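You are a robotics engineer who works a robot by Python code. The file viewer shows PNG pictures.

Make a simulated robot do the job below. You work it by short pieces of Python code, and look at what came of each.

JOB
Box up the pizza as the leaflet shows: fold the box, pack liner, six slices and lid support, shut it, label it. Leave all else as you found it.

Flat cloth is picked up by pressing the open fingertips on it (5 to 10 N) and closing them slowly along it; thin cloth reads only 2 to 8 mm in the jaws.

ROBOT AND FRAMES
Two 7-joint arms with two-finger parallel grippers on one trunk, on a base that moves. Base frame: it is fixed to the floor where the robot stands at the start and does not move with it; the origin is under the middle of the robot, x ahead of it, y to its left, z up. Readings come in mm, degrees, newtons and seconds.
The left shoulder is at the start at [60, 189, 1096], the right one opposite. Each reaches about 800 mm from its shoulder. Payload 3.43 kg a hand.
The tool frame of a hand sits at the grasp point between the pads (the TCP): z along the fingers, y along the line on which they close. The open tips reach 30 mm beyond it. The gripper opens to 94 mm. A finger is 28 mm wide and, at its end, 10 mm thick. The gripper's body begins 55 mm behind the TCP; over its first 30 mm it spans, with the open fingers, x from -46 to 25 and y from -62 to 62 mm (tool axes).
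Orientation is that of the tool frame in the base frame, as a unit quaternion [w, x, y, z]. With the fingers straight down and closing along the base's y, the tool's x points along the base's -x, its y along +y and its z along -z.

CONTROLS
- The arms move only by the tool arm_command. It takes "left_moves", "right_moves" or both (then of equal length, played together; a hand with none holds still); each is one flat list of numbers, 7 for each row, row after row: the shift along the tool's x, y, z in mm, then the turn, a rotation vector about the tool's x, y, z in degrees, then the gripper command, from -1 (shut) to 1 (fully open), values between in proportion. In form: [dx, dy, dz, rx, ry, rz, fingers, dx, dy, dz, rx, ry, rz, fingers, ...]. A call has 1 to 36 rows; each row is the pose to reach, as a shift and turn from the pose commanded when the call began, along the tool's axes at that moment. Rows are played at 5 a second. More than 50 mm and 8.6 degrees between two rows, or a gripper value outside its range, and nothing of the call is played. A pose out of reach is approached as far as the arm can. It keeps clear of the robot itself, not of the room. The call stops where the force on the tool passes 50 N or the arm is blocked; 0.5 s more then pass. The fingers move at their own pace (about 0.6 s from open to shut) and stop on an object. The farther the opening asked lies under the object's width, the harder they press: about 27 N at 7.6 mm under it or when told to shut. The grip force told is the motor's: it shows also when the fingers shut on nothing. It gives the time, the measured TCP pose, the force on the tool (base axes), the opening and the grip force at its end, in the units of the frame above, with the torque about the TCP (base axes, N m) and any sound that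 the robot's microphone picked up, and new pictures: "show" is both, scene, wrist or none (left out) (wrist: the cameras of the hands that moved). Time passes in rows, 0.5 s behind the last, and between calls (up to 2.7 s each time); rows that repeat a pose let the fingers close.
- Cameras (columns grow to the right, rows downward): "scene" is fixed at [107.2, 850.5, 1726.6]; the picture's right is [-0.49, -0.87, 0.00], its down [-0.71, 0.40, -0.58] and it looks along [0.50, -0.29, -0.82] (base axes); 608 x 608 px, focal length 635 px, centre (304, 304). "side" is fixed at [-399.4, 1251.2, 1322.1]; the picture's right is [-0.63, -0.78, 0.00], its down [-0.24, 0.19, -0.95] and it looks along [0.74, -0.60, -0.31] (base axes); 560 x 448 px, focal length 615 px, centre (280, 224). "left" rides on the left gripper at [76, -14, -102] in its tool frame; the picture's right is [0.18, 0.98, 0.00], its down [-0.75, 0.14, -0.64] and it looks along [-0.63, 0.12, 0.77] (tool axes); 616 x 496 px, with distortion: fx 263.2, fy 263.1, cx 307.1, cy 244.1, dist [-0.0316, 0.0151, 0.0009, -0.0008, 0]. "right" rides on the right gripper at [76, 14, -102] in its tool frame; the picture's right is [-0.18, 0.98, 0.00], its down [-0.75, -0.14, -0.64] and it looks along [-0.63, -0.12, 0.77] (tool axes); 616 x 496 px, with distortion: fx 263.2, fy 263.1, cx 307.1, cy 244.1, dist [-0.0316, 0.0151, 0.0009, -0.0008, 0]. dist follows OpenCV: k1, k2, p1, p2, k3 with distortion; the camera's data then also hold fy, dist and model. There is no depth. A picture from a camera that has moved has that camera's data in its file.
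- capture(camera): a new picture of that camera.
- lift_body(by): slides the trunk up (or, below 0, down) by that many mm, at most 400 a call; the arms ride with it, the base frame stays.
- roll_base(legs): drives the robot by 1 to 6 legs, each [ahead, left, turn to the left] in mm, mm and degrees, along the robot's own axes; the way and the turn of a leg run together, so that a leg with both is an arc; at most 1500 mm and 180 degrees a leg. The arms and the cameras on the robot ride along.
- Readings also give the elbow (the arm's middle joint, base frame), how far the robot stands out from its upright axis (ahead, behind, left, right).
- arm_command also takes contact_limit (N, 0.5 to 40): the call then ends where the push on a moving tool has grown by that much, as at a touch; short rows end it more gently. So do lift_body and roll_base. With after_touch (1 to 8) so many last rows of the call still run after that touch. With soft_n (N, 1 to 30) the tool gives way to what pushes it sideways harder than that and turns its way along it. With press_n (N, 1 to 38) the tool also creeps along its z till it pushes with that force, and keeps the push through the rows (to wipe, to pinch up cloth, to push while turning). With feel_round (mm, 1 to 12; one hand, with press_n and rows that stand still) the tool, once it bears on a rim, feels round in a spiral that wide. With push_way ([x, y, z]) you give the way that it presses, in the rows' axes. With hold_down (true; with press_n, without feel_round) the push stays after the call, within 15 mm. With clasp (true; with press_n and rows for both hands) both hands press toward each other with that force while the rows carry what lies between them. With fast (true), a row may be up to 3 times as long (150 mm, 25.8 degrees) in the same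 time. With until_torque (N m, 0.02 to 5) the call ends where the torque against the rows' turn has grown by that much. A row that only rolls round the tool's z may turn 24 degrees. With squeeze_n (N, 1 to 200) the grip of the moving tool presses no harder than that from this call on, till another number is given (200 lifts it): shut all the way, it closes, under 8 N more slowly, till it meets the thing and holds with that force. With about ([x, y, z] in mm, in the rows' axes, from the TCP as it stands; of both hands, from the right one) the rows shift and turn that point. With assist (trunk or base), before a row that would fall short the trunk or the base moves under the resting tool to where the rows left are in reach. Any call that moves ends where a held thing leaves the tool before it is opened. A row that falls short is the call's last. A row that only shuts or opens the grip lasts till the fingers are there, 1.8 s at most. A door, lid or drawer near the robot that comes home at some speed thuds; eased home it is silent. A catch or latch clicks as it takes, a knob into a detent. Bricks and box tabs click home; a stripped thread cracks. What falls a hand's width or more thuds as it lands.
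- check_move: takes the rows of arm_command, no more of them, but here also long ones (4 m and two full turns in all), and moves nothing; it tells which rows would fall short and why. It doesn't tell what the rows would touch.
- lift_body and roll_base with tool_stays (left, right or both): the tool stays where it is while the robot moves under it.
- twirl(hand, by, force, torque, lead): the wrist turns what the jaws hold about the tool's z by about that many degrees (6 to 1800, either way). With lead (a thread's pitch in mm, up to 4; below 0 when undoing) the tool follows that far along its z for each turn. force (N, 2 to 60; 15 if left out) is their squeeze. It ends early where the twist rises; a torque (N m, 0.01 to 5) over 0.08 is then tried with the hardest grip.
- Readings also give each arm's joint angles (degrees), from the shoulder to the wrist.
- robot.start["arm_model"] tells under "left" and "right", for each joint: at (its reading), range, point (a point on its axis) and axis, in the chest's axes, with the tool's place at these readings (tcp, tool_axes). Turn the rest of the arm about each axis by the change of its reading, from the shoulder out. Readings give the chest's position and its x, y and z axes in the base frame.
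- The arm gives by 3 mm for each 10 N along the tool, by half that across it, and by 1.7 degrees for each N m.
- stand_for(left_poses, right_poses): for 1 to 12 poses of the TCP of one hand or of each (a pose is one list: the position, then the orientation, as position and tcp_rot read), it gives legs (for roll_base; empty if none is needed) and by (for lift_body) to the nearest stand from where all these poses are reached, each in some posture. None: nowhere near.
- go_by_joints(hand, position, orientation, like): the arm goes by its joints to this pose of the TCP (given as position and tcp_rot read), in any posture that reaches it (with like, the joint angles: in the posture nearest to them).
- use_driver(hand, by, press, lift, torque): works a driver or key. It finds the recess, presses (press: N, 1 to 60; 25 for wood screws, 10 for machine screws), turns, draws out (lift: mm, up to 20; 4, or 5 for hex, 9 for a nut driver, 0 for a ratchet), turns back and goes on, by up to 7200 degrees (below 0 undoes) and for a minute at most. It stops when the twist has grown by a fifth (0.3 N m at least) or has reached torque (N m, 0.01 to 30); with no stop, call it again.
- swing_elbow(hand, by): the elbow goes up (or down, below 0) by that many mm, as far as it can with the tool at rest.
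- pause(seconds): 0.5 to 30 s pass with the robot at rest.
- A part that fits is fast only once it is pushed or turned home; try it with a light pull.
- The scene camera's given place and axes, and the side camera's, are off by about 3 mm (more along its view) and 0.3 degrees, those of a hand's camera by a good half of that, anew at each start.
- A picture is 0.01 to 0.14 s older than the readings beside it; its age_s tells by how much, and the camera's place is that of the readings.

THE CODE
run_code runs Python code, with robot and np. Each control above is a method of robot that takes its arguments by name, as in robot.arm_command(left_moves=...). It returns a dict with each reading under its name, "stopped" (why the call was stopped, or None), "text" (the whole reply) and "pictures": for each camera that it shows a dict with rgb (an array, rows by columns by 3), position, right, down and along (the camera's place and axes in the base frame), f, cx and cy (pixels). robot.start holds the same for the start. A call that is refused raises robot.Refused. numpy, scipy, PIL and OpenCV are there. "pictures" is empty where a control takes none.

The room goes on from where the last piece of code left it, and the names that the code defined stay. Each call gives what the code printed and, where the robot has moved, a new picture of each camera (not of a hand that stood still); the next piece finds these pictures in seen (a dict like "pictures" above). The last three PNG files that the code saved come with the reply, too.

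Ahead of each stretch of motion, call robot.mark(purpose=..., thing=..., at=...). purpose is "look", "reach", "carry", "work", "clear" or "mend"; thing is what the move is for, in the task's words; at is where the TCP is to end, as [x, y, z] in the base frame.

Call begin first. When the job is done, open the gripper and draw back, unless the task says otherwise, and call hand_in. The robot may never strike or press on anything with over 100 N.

Request:
begin()

```text
The code runs in /workdir/runs/start0.
t: 0.0
left_position: [353.5, 276.4, 1065.3]
left_tcp_rot: [0.0, 0.0, 1.0, 0.0]
left_contact_force: [0.5, 0.1, 0.4]
left_wrist_torque: [0.01, 0.03, 0.03]
left_finger_gap: 94.0
left_grasp_force: 0.1
left_joint angles: [16.4, -0.1, 12.2, 114.1, 0.0, 53.9, -16.4]
left_elbow: [125.3, 208.7, 1402.6]
right_position: [349.9, 2.1, 1045.3]
right_tcp_rot: [-0.001, 0.001, 1.0, 0.0]
right_contact_force: [-0.4, 0.7, 0.1]
right_wrist_torque: [0.01, 0.01, 0.01]
right_finger_gap: 93.8
right_grasp_force: 0.0
right_joint angles: [-33.3, 7.1, 14.5, 105.8, 0.0, 52.6, 33.3]
right_elbow: [152.0, -129.0, 1389.2]
trunk travel left (down, up): [-668.0, 322.0]
robot x, y, heading: [0.4, -1.7, -0.1]
stands out: [403.0, 230.0, 338.0, 279.0]
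chest position: [2.0, 0.6, 1094.9]
chest axes: [[1.0, 0.0, -0.0009], [0.0, 1.0, -0.0007], [0.0009, 0.0007, 1.0]]
at 0 s; pictures: scene, right, left, side
```

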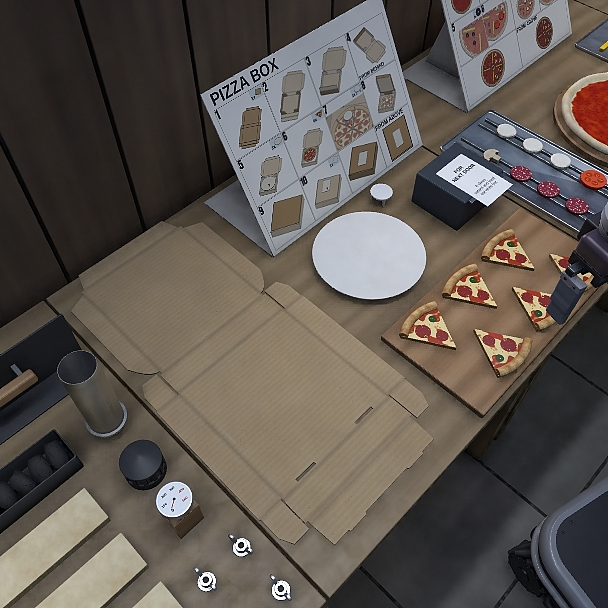

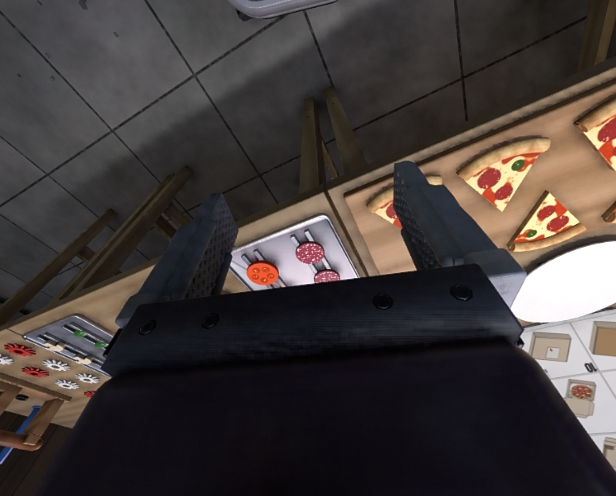

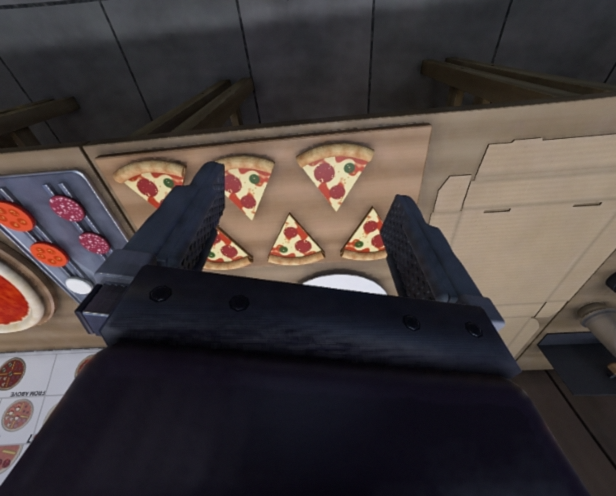

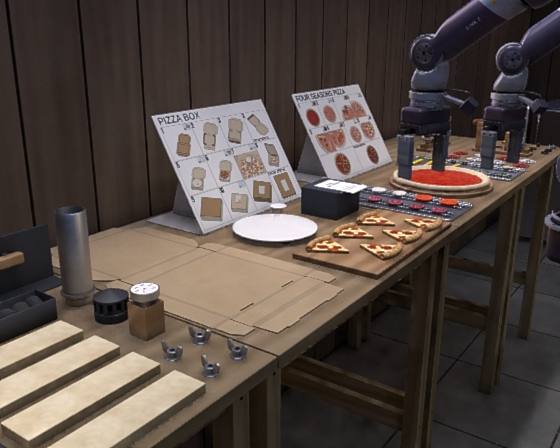

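```python
from PIL import Image
import cv2, json
print(robot.start.keys())
P=robot.start['pictures']
for k,v in P.items():
    print(k,{a:(b if a!='rgb' else b.shape) for a,b in v.items()})
print(json.dumps(robot.start['arm_model'],default=str))
def crop(img,x0,y0,x1,y1,s,name):
    im=Image.fromarray(img).crop((x0,y0,x1,y1)).resize((int((x1-x0)*s),int((y1-y0)*s)),Image.LANCZOS); im.save(name)
crop(P['scene']['rgb'],190,0,440,260,5,'a.png')
crop(P['side']['rgb'],140,85,320,245,6,'b.png')
crop(P['scene']['rgb'],50,200,450,560,3,'c.png')
```

```text
dict_keys(['stopped', 'text', 't', 'left_position', 'left_tcp_rot', 'left_contact_force', 'left_wrist_torque', 'left_finger_gap', 'left_grasp_force', 'left_joint angles', 'left_elbow', 'right_position', 'right_tcp_rot', 'right_contact_force', 'right_wrist_torque', 'right_finger_gap', 'right_grasp_force', 'right_joint angles', 'right_elbow', 'trunk travel left (down, up)', 'robot x, y, heading', 'stands out', 'chest position', 'chest axes', 'pictures', 'arm_model'])
scene {'position': array([ 107.2,  850.5, 1726.6]), 'right': array([-0.4945, -0.8692,  0.    ]), 'down': array([-0.7088,  0.4033, -0.5788]), 'along': array([ 0.5031, -0.2862, -0.8155]), 'f': 634.8, 'cx': 304.0, 'cy': 304.0, 'age_s': 0.071, 'rgb': (608, 608, 3)}
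right {'position': array([ 273.9,   15.4, 1148.3]), 'right': array([ 0.1837,  0.983 , -0.001 ]), 'down': array([ 0.7542, -0.1403,  0.6415]), 'along': array([ 0.6304, -0.1186, -0.7671]), 'f': 263.2, 'cx': 307.1, 'cy': 244.1, 'fy': 263.1, 'dist': array([-0.0316,  0.0151,  0.0009, -0.0008,  0.    ]), 'model': 'radial', 'age_s': 0.049, 'rgb': (496, 616, 3)}
left {'position': array([ 277.3,  262. , 1168.7]), 'right': array([-0.184 ,  0.9829,  0.0012]), 'down': array([0.7537, 0.1404, 0.6421]), 'along': array([ 0.6309,  0.1191, -0.7667]), 'f': 263.2, 'cx': 307.1, 'cy': 244.1, 'fy': 263.1, 'dist': array([-0.0316,  0.0151,  0.0009, -0.0008,  0.    ]), 'model': 'radial', 'age_s': 0.035, 'rgb': (496, 616, 3)}
side {'position': array([-399.4, 1251.2, 1322.1]), 'right': array([-0.6267, -0.7792,  0.    ]), 'down': array([-0.2411,  0.1939, -0.9509]), 'along': array([ 0.741 , -0.596 , -0.3094]), 'f': 615.4, 'cx': 280.0, 'cy': 224.0, 'age_s': 0.051, 'rgb': (448, 560, 3)}
{"left": {"at": [16.41, -0.15, 12.18, 114.07, -0.01, 53.9, -16.41], "range": [[-129.0, 129.0], [-18.0, 155.0], [-26.0, 95.0], [2.0, 147.0], [-164.0, 164.0], [-115.0, 55.0], [-172.0, 172.0]], "point": [[59.1, 188.2, -99.4], [59.0, 188.1, 0.6], [58.5, 187.9, 159.3], [122.6, 206.7, 307.5], [209.3, 232.3, 284.6], [352.0, 274.3, 176.4], [352.1, 274.4, 106.4]], "axis": [[-0.0009, -0.0007, 1.0], [-0.2825, 0.9593, 0.0004], [-0.2825, 0.9593, 0.0004], [-0.2825, 0.9593, 0.0004], [-0.7756, -0.2286, 0.5884], [-0.2824, 0.9593, 0.0005], [-0.0009, -0.0008, 1.0]], "slides": [false, false, false, false, false, false, false], "tcp": [352.2, 274.5, -28.6], "tool_axes": [[-1.0, 0.0001, -0.0009], [0.0001, 1.0, 0.0008], [0.0009, 0.0008, -1.0]]}, "right": {"at": [-33.33, 7.06, 14.5, 105.83, 0.0, 52.62, 33.32], "range": [[-129.0, 129.0], [-18.0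, 155.0], [-26.0, 95.0], [2.0, 147.0], [-164.0, 164.0], [-115.0, 55.0], [-172.0, 172.0]], "point": [[59.1, -189.5, -99.7], [59.0, -189.6, 0.3], [75.2, -178.9, 157.9], [150.8, -129.2, 292.9], [225.9, -79.9, 268.0], [348.1, 0.5, 156.5], [348.1, 0.5, 86.5]], "axis": [[0.0009, 0.0007, -1.0], [-0.5494, 0.8356, 0.0001], [-0.5494, 0.8356, 0.0001], [-0.5494, 0.8356, 0.0001], [0.6644, 0.4369, -0.6064], [-0.5494, 0.8355, 0.0], [0.0008, 0.0006, -1.0]], "slides": [false, false, false, false, false, false, false], "tcp": [348.2, 0.6, -48.5], "tool_axes": [[-1.0, -0.0001, -0.0008], [-0.0001, 1.0, 0.0006], [0.0008, 0.0006, -1.0]]}}
at 0 s; pictures: a.png, b.png, c.png
```

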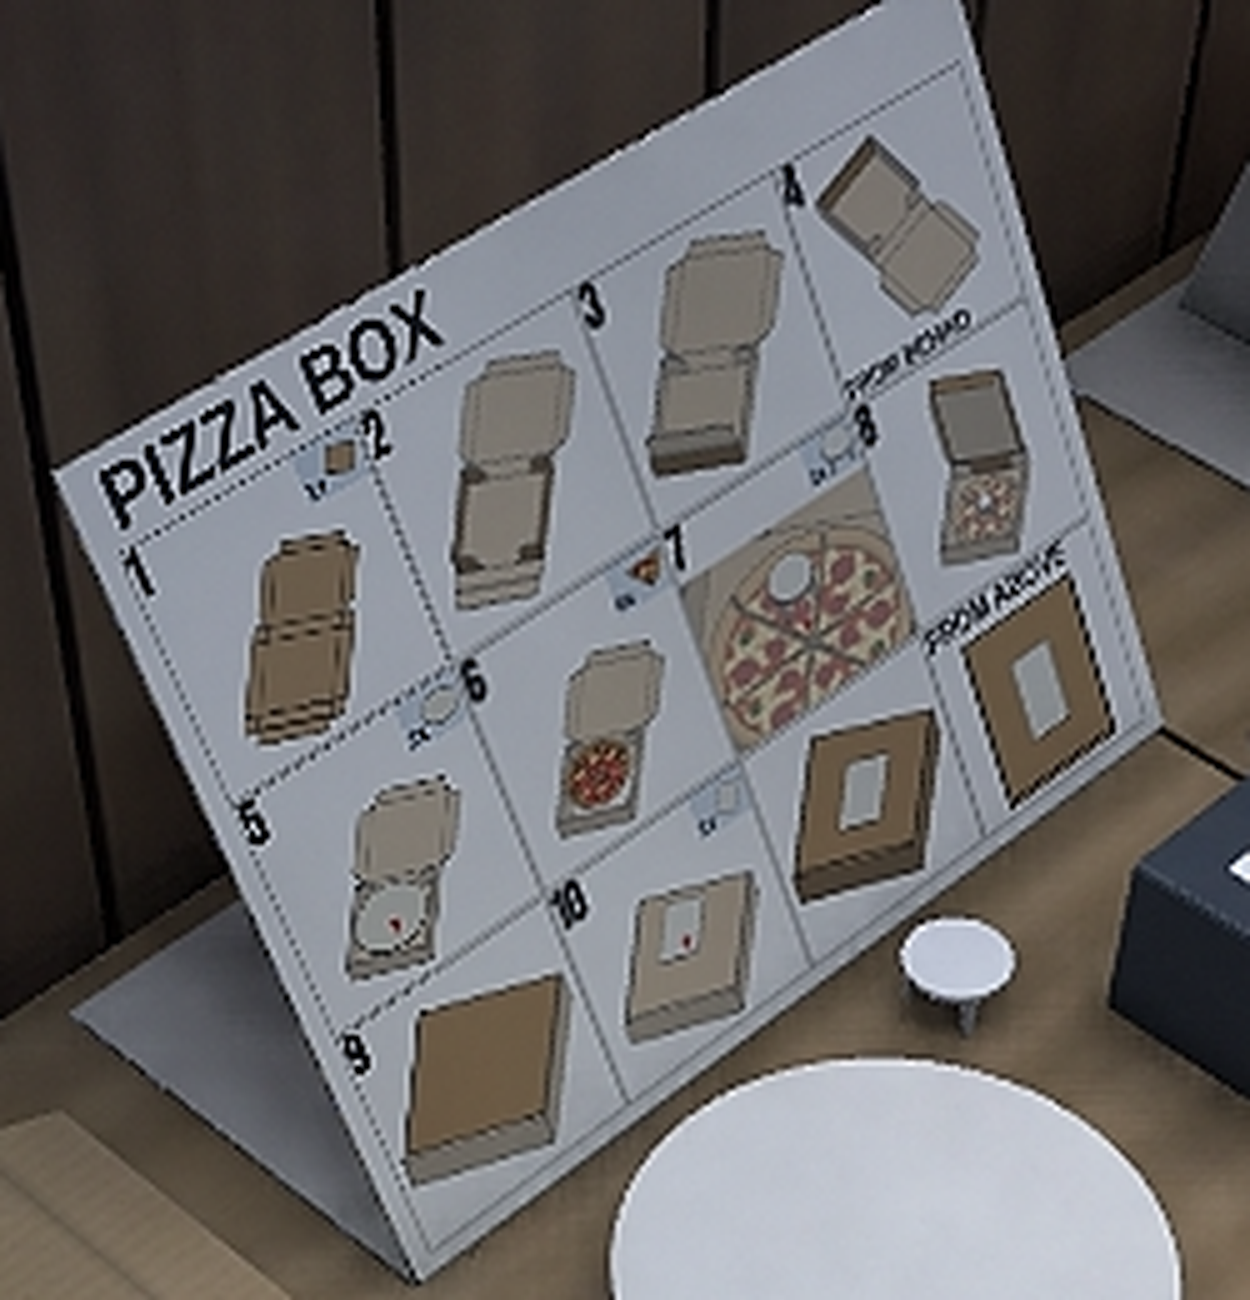

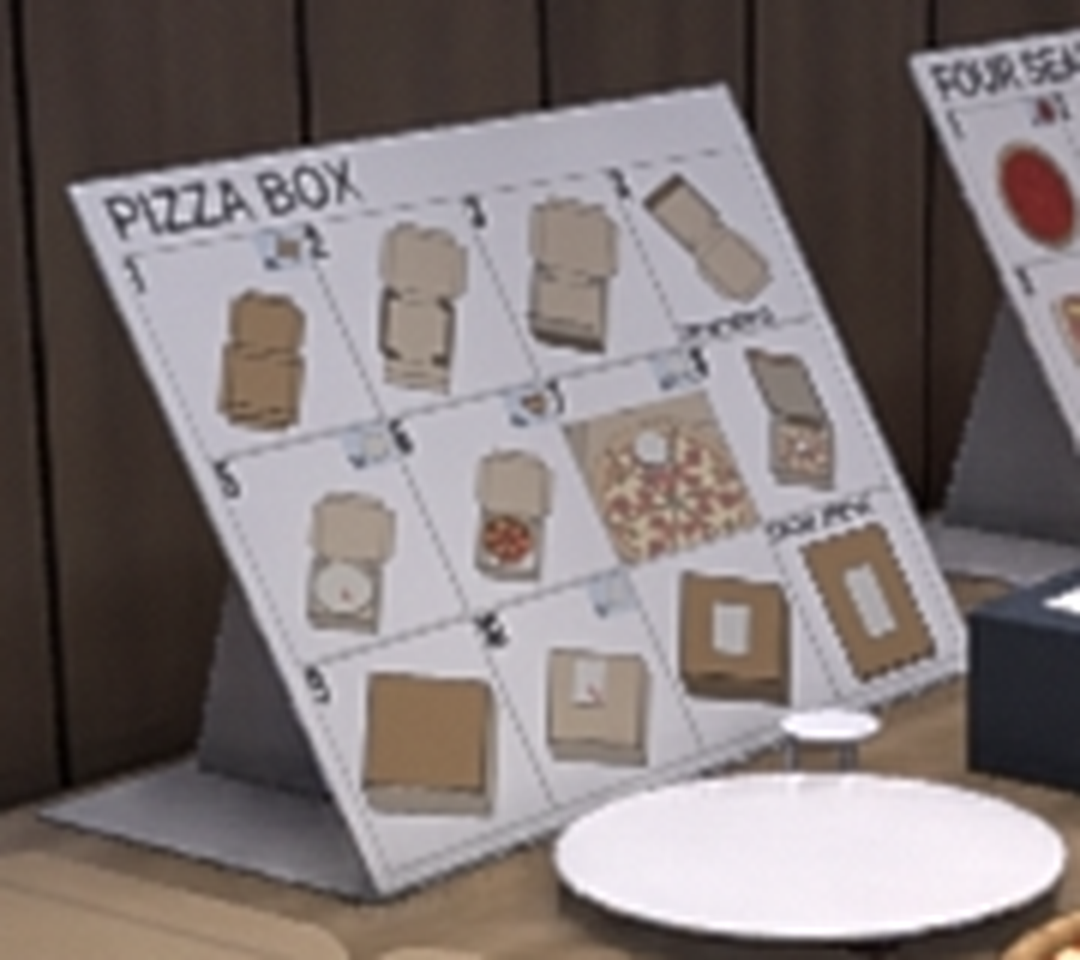

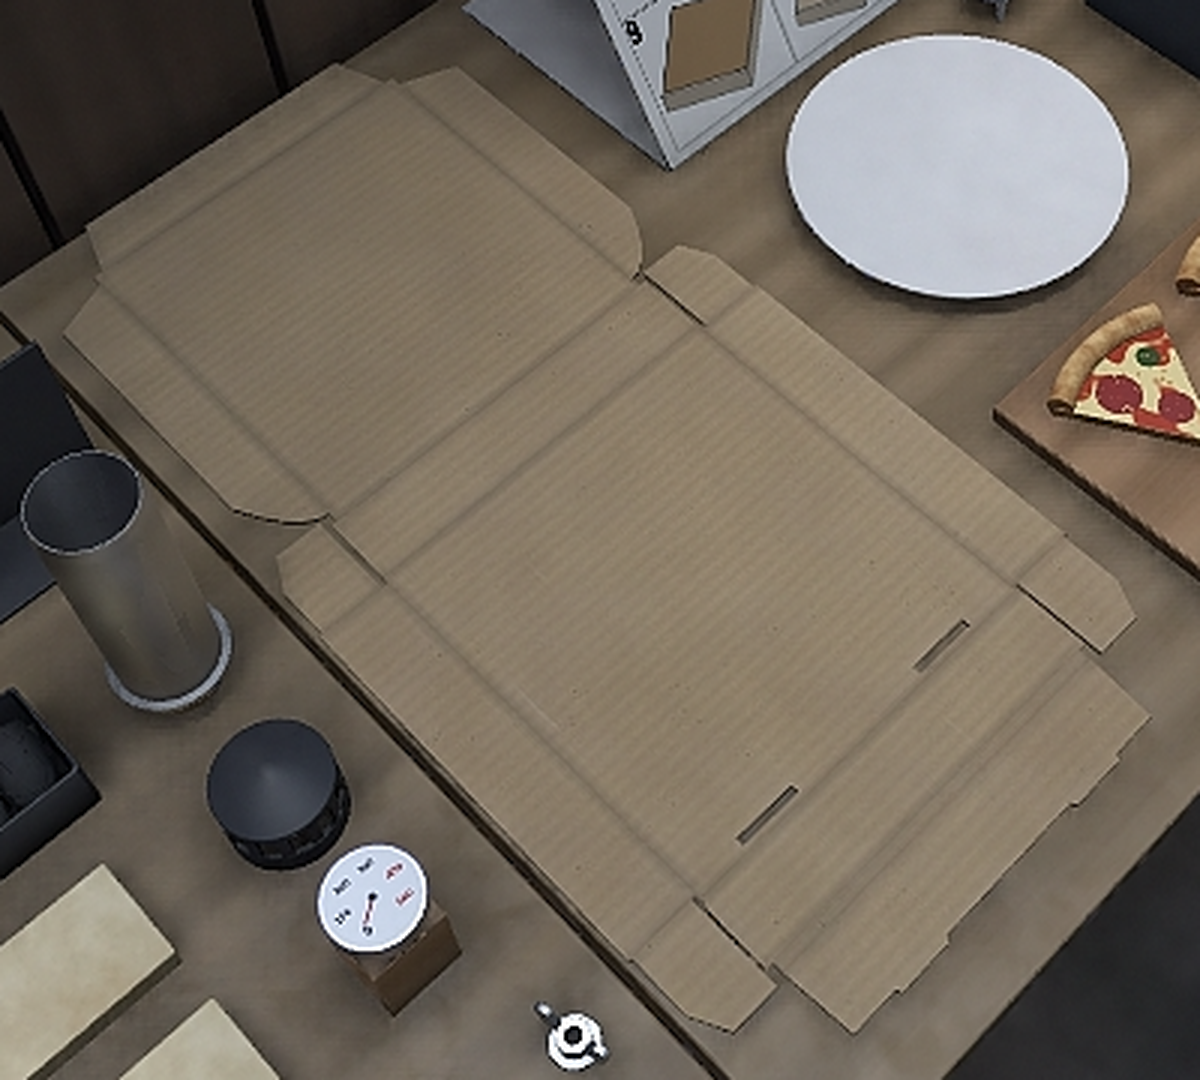

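```python
def avg(cam,n=8):
    acc=None
    for i in range(n):
        p=robot.capture(camera=cam)['pictures'][cam]
        acc=p['rgb'].astype(float) if acc is None else acc+p['rgb']
    q=dict(p); q['rgb']=(acc/n).round().astype(np.uint8); return q
r=robot.capture(camera='scene'); print(r['text'])
S0=avg('scene'); D0=avg('side'); L0=avg('left'); R0=avg('right')
print(robot.capture(camera='scene')['text'])
def ray(p,u,v):
    if 'dist' in p:
        K=np.array([[p['f'],0,p['cx']],[0,p['fy'],p['cy']],[0,0,1]])
        x,y=cv2.undistortPointsIter(np.array([[[u,v]]],float),K,np.array(p['dist']),None,None,(3,50,1e-9))[0,0]
    else:
        x=(u-p['cx'])/p['f'];y=(v-p['cy'])/p['f']
    d=np.array(p['along'])+x*np.array(p['right'])+y*np.array(p['down'])
    return np.array(p['position'],float),d/np.linalg.norm(d)
def onz(p,u,v,z):
    o,d=ray(p,u,v); return o+d*(z-o[2])/d[2]
def tri(*obs):
    A=np.zeros((3,3));b=np.zeros(3);rs=[ray(*o) for o in obs]
    for o,d in rs:
        M=np.eye(3)-np.outer(d,d);A+=M;b+=M@o
    X=np.linalg.solve(A,b)
    return X,[round(float(np.linalg.norm((np.eye(3)-np.outer(d,d))@(X-o))),1) for o,d in rs]
def proj(p,X):
    X=np.asarray(X,float); d=X-np.array(p['position'])
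    z=d@np.array(p['along']);x=d@np.array(p['right'])/z;y=d@np.array(p['down'])/z
    if 'dist' in p:
        k1,k2,p1,p2,k3=p['dist'];r2=x*x+y*y;f=1+k1*r2+k2*r2*r2
        x,y=x*f+2*p1*x*y+p2*(r2+2*x*x),y*f+p1*(r2+2*y*y)+2*p2*x*y
        return np.stack([p['f']*x+p['cx'],p['fy']*y+p['cy']],-1)
    return np.stack([p['f']*x+p['cx'],p['f']*y+p['cy']],-1)
np.set_printoptions(precision=1,suppress=True)
# leaflet corners (continuous pixel coords)
sc=[(190+55/5,470/5),(190+417/5,1285/5),(190+1165/5,725/5)]
sd=[(140+68/6,85+186/6),(140+383/6,85+897/6)]
for a,b in zip(sc,sd): print(tri((S0,*a),(D0,*b)))
src=np.float32([[201,94],[380,-4.5],[423,145],[273.4,257]])-0.5
dst=np.float32([[0,0],[1400,0],[1400,1100],[0,1100]])
Hh=cv2.getPerspectiveTransform(src,dst)
Image.fromarray(cv2.warpPerspective(S0['rgb'],Hh,(1400,1100),flags=cv2.INTER_LANCZOS4)).save('a.png')
crop(D0['rgb'],40,170,460,360,3.3,'b.png')
crop(L0['rgb'],80,90,616,400,2.6,'c.png')
```

```text
taken
taken
(array([ 907.5,  580.6, 1117.6]), [2.7, 2.7])
(array([759.2, 543.6, 858.4]), [1.4, 1.4])
at 0 s; pictures: a.png, b.png, c.png
```

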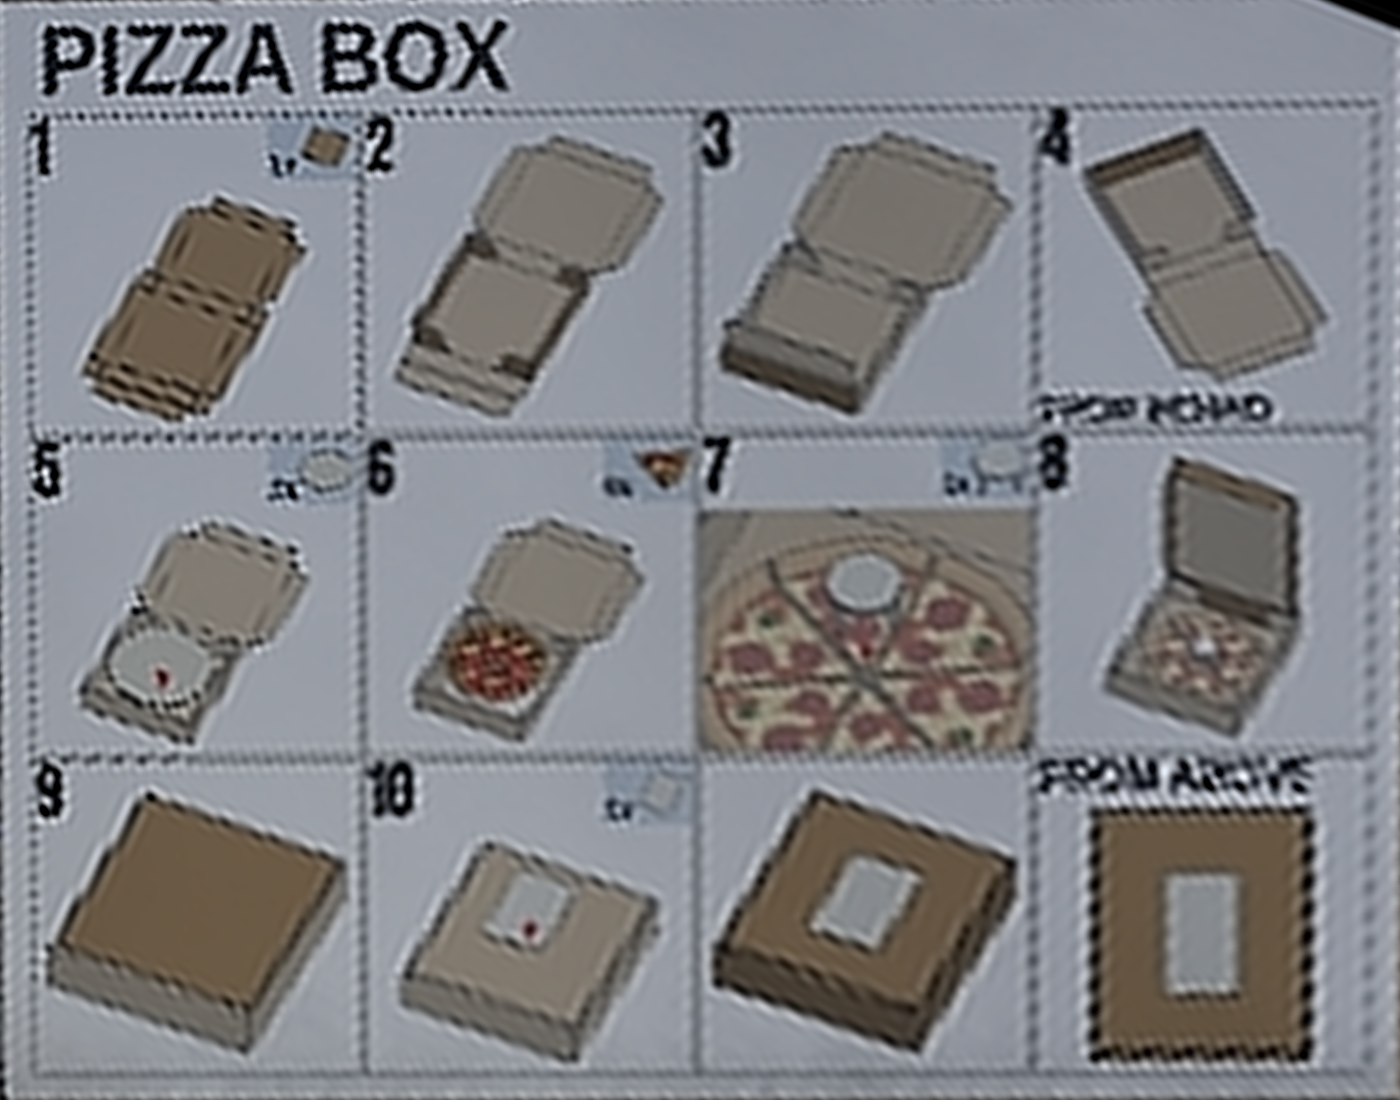

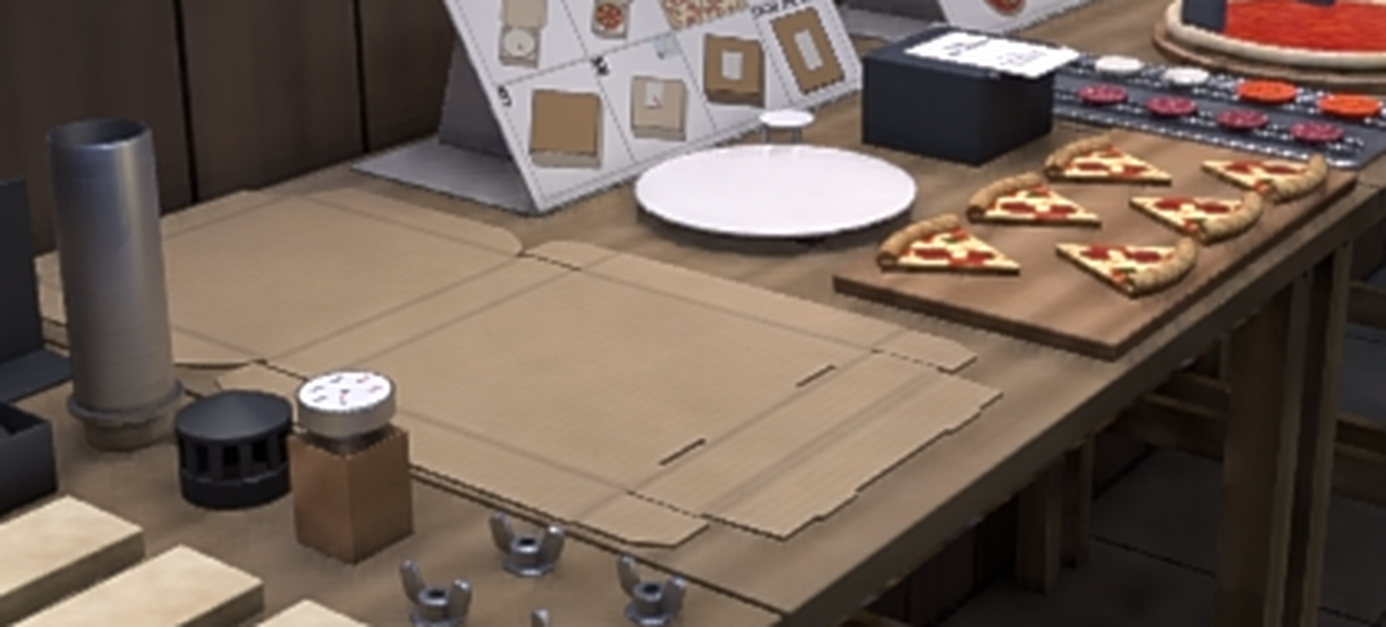

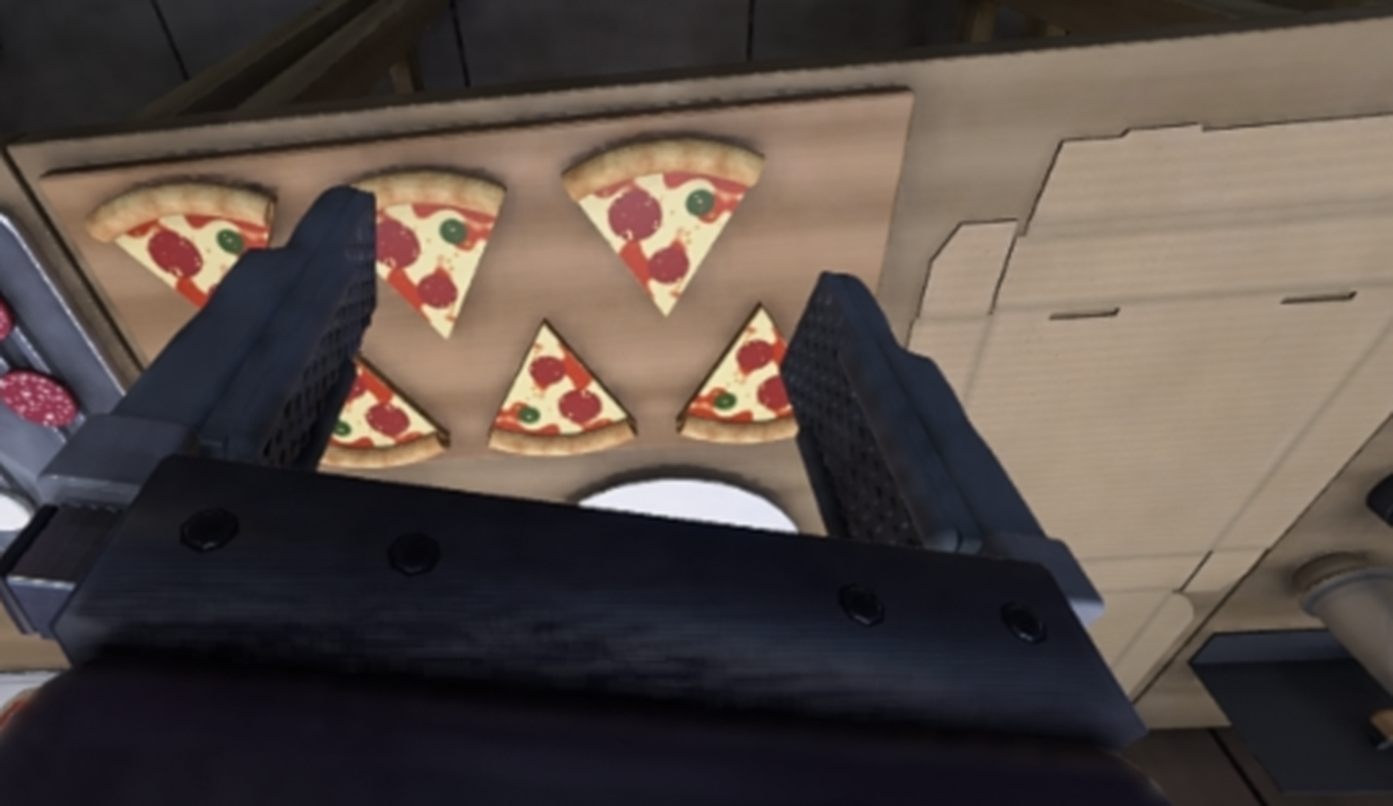

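```python
s=lambda x,y:(S0,50+x/3,200+y/3)
d=lambda x,y:(D0,40+x/3.3,170+y/3.3)
l=lambda x,y:(L0,80+x/2.6,90+y/2.6)
pts={'inner R corner':(s(1150,716),d(1002,394),l(1060,141)),
'slotR':(s(942,645),d(816,376),l(1085,314)),
'slotL':(s(767,814),d(683,452),l(1319,297)),
'earR root':(s(1018,585),d(875,351),l(992,313)),
'board corner near':((S0,482,416),d(1116,346),l(912,91)),
'board corner far':(s(994,410),d(834,276)),
'inner L corner':(s(853,1033),d(783,538)),
'backR root':(s(705,324),d(580,269)),
'backL root':(s(385,582),l(1212,551)),
'support':((S0,381.5,191.8),d(787,119)),
'liner c':((S0,369.3,254.5),d(776,189)),
}
for k,v in pts.items():
    print(k,*tri(*v), tri(*v[:2])[0], tri(v[0],v[-1])[0])
def ortho(p,z,x0,x1,y0,y1,s,name=None,grid=50):
    # picture: up = +x, left = +y
    xs=x1-(np.arange(int((x1-x0)*s))+.5)/s; ys=y1-(np.arange(int((y1-y0)*s))+.5)/s
    X,Y=np.meshgrid(xs,ys,indexing='ij')
    uv=proj(p,np.stack([X,Y,np.full_like(X,z)],-1))-0.5
    im=cv2.remap(p['rgb'],uv[...,0].astype(np.float32),uv[...,1].astype(np.float32),cv2.INTER_CUBIC)
    if grid:
        for x in range(int(np.ceil(x0/grid))*grid,int(x1)+1,grid):
            r=int((x1-x)*s); cv2.line(im,(0,r),(14,r),(0,255,255),1); cv2.putText(im,str(x),(16,r+4),0,0.45,(0,255,255),1)
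            for y in range(int(np.ceil(y0/grid))*grid,int(y1)+1,grid):
                c=int((y1-y)*s); cv2.drawMarker(im,(c,r),(0,255,255),cv2.MARKER_CROSS,6,1)
        for y in range(int(np.ceil(y0/grid))*grid,int(y1)+1,grid):
            c=int((y1-y)*s); cv2.putText(im,str(y),(c-14,14),0,0.45,(0,255,255),1)
    if name: Image.fromarray(im).save(name)
    return im
ortho(S0,857,320,1050,80,1050,1.4,'a.png');
```

```text
inner R corner [344.  498.5 851.1] [1.7, 2.5, 1.1] [342.9 500.3 853.3] [343.1 497.7 850.2]
slotR [425.3 567.8 853.8] [1.8, 2.0, 0.5] [424.3 568.8 855.2] [424.4 566.8 853.8]
slotL [392.  686.6 854. ] [0.9, 1.5, 0.8] [391.2 687.4 855.5] [391.5 686.2 853.4]
earR root [434.2 515.9 853.4] [1.7, 1.4, 0.4] [433.6 516.3 853.7] [433.3 515.1 854.3]
board corner near [335.  415.9 860.5] [2.1, 2.6, 1.8] [332.5 420.2 864.7] [334.7 415.6 856.8]
board corner far [522.8 473.1 864.4] [1.7, 1.7] [522.8 473.1 864.4] [522.8 473.1 864.4]
inner L corner [285.9 703.9 854.4] [1.3, 1.3] [285.9 703.9 854.4] [285.9 703.9 854.4]
backR root [654.9 578.1 855. ] [2.2, 2.2] [654.9 578.1 855. ] [654.9 578.1 855. ]
backL root [593.3 795.1 855.4] [0.3, 0.3] [593.3 795.1 855.4] [593.3 795.1 855.4]
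support [786.1 299.6 876.1] [2.4, 2.4] [786.1 299.6 876.1] [786.1 299.6 876.1]
liner c [674.4 398.8 868. ] [2.6, 2.6] [674.4 398.8 868. ] [674.4 398.8 868. ]
at 0 s; pictures: a.png
```

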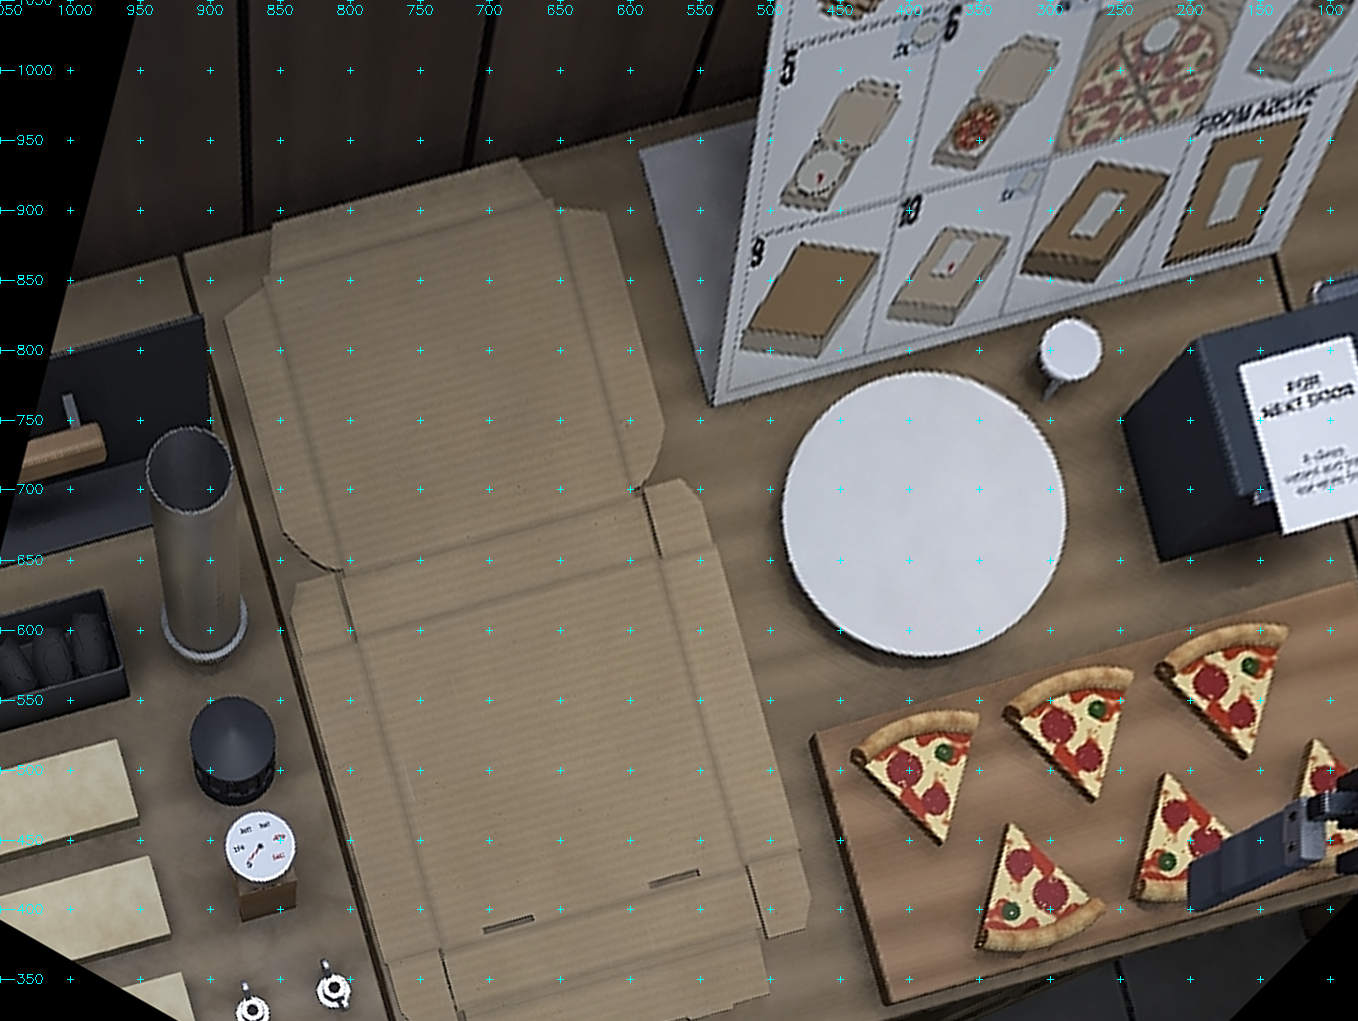

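```python
ZT=852.
TH=np.radians(15.7); O=np.array([500.,653.,0])
def setframe(o,th):
    global O,TH,EU,EV,EZ,RB
    O=np.array([o[0],o[1],0.]);TH=th
    EU=np.array([np.cos(th),np.sin(th),0]);EV=np.array([-np.sin(th),np.cos(th),0]);EZ=np.array([0,0,1.])
    RB=np.stack([EU,EV,EZ],1)
setframe(O,TH)
def W(u,v=None,h=None):
    if v is None: u,v,h=u
    return O+EU*u+EV*v+EZ*(ZT+h)
def B(X):
    d=np.asarray(X,float)-O; return np.array([d@EU,d@EV,d[2]-ZT])
def orthoB(p,h,u0,u1,v0,v1,s,name=None,grid=50,gain=1.0,marks=True):
    us=u1-(np.arange(int((u1-u0)*s))+.5)/s; vs=v1-(np.arange(int((v1-v0)*s))+.5)/s
    U,V=np.meshgrid(us,vs,indexing='ij')
    X=O+U[...,None]*EU+V[...,None]*EV+EZ*(ZT+h)
    uv=proj(p,X)-0.5
    front=((X-np.array(p['position']))@np.array(p['along']))>0
    uv[~front]=-100
    im=cv2.remap(p['rgb'],uv[...,0].astype(np.float32),uv[...,1].astype(np.float32),cv2.INTER_CUBIC)
    if gain!=1: im=np.clip((im.astype(float)-im.mean())*gain+128,0,255).astype(np.uint8)
    if grid:
        for x in range(int(np.ceil(u0/grid))*grid,int(u1)+1,grid):
            r=int((u1-x)*s); cv2.putText(im,str(x),(2,r+4),0,0.45,(0,255,255),1)
            if marks:
              for y in range(int(np.ceil(v0/grid))*grid,int(v1)+1,grid):
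                c=int((v1-y)*s); cv2.drawMarker(im,(c,r),(0,255,255),cv2.MARKER_CROSS,6,1)
        for y in range(int(np.ceil(v0/grid))*grid,int(v1)+1,grid):
            c=int((v1-y)*s); cv2.putText(im,str(y),(c-14,14),0,0.45,(0,255,255),1)
    if name: Image.fromarray(im).save(name)
    return im
orthoB(S0,2,-250,150,-200,200,3.2,'a.png',gain=2);
orthoB(S0,2,80,480,-200,200,3.2,'b.png',gain=2);
orthoB(S0,2,-280,480,-680,380,1.3,'c.png');
```

```text
at 0 s; pictures: a.png, b.png, c.png
```

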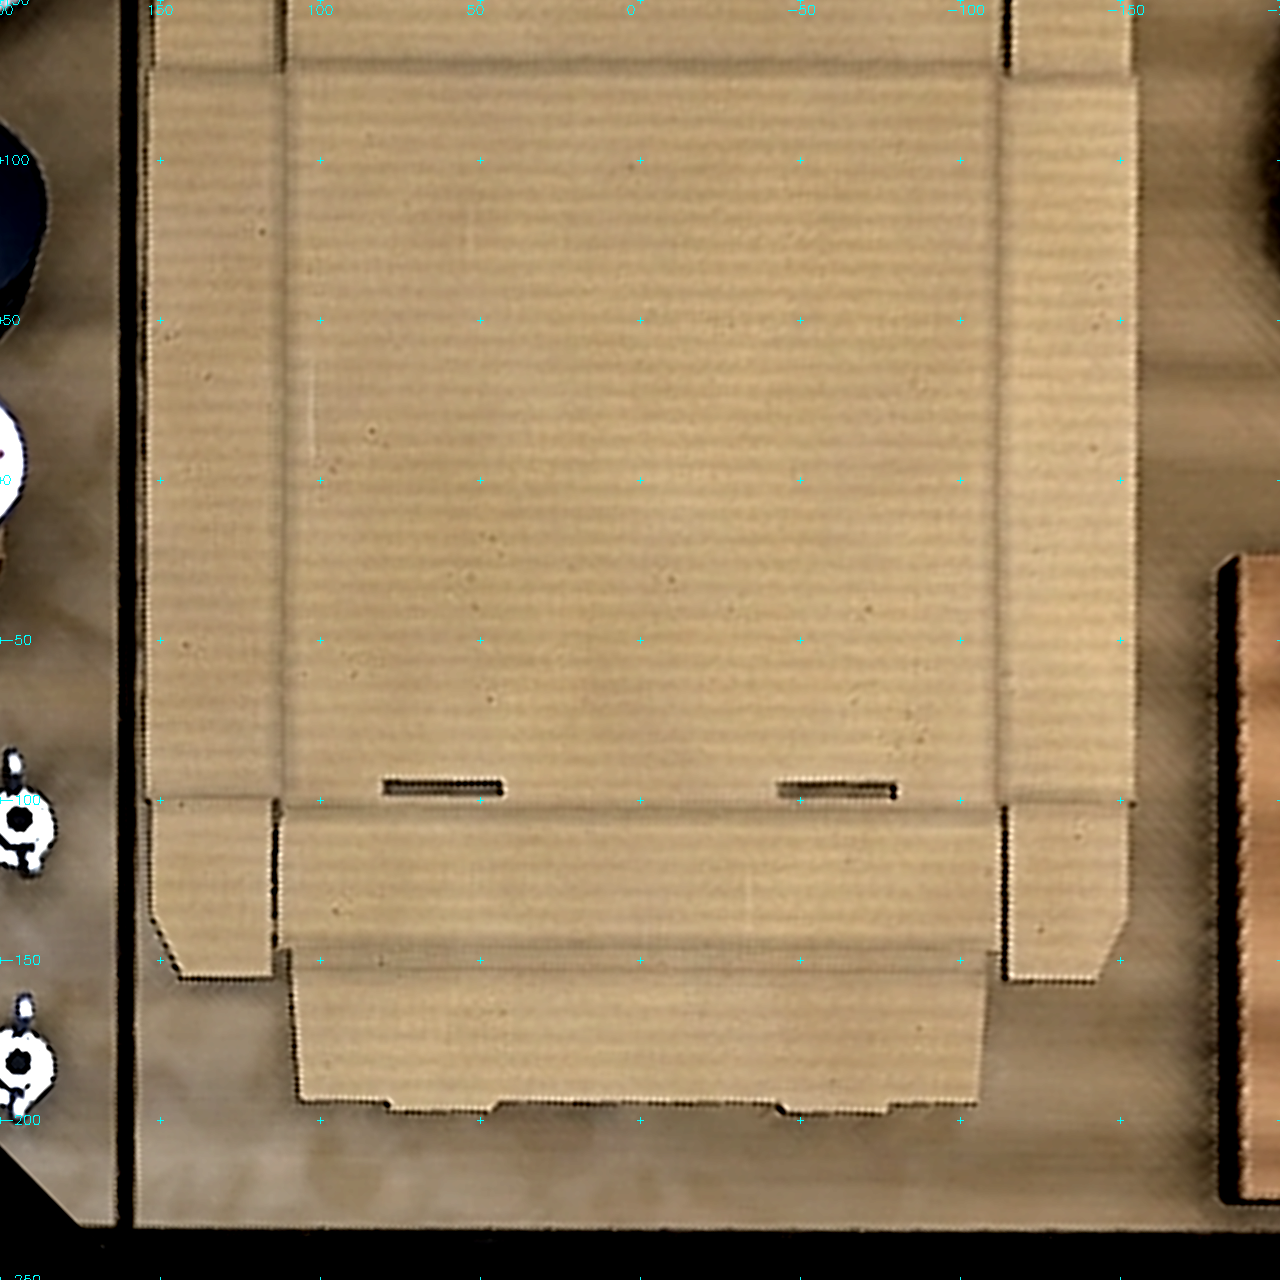

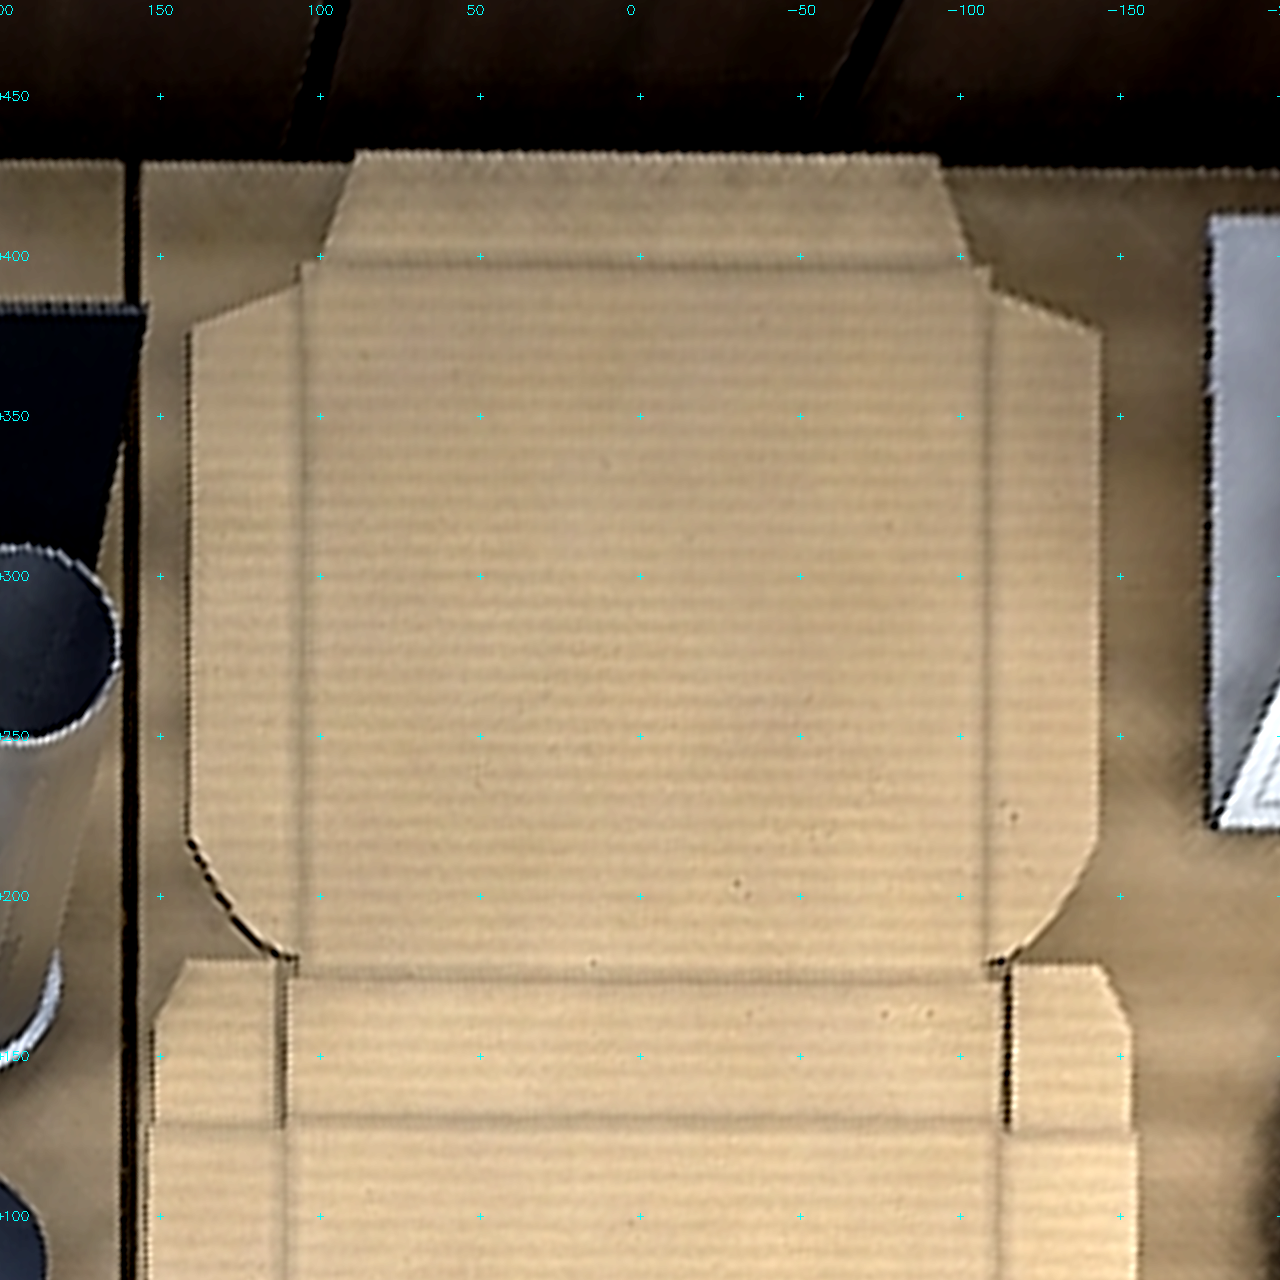

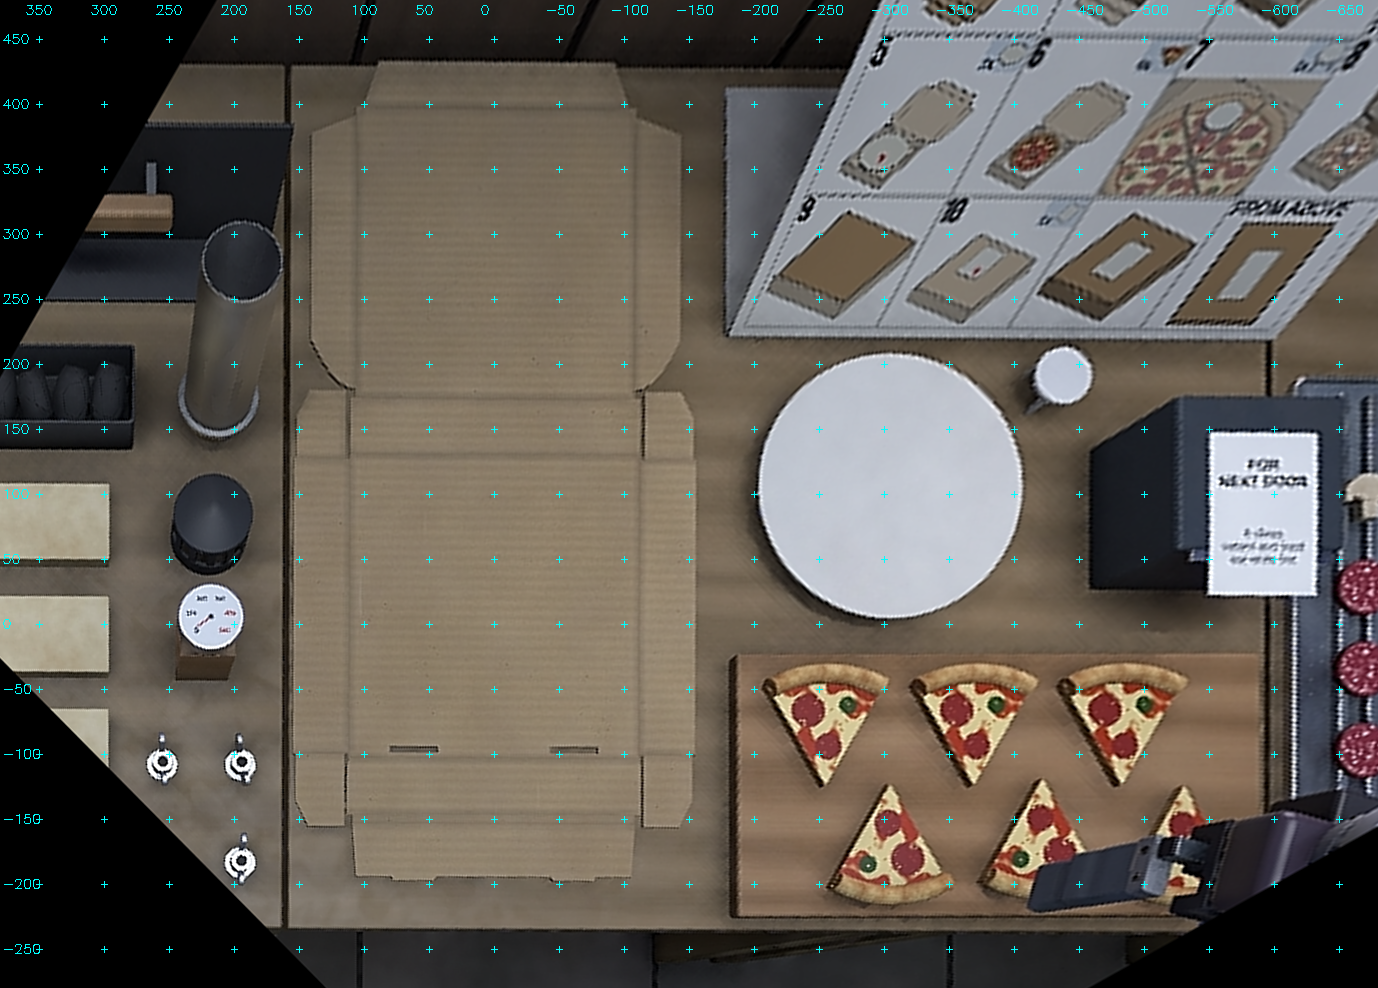

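```python
setframe(W(13.5,-0.3,0),np.radians(15.42))   # origin = middle of the box floor
print(O,B([0,0,0]),B(S0['position']),B(D0['position']))
def multi(items,name):
    ims=[Image.fromarray(i).crop(b).resize((int((b[2]-b[0])*s),int((b[3]-b[1])*s)),Image.LANCZOS) for i,b,s in items]
    Wd=sum(i.width for i in ims);Hh=max(i.height for i in ims)
    o=Image.new('RGB',(Wd,Hh));x=0
    for i in ims:o.paste(i,(x,0));x+=i.width
    o.save(name)
g=lambda im,gm=0.55:(255*(im/255.)**gm).astype(np.uint8)
multi([(g(S0['rgb']),(530,220,608,335),7),(g(D0['rgb']),(385,55,535,185),6)],'a.png')
multi([(g(D0['rgb']),(220,160,380,260),5),(g(S0['rgb']),(400,130,530,240),5)],'b.png')
multi([(g(D0['rgb']),(200,200,560,448),2.4),(g(S0['rgb']),(420,380,608,608),2.6)],'c.png')
```

```text
[513.1 656.4   0. ] [-669.1 -496.3 -852. ] [-339.6  295.1  874.6] [-721.5  816.   470.1]
at 0 s; pictures: a.png, b.png, c.png
```

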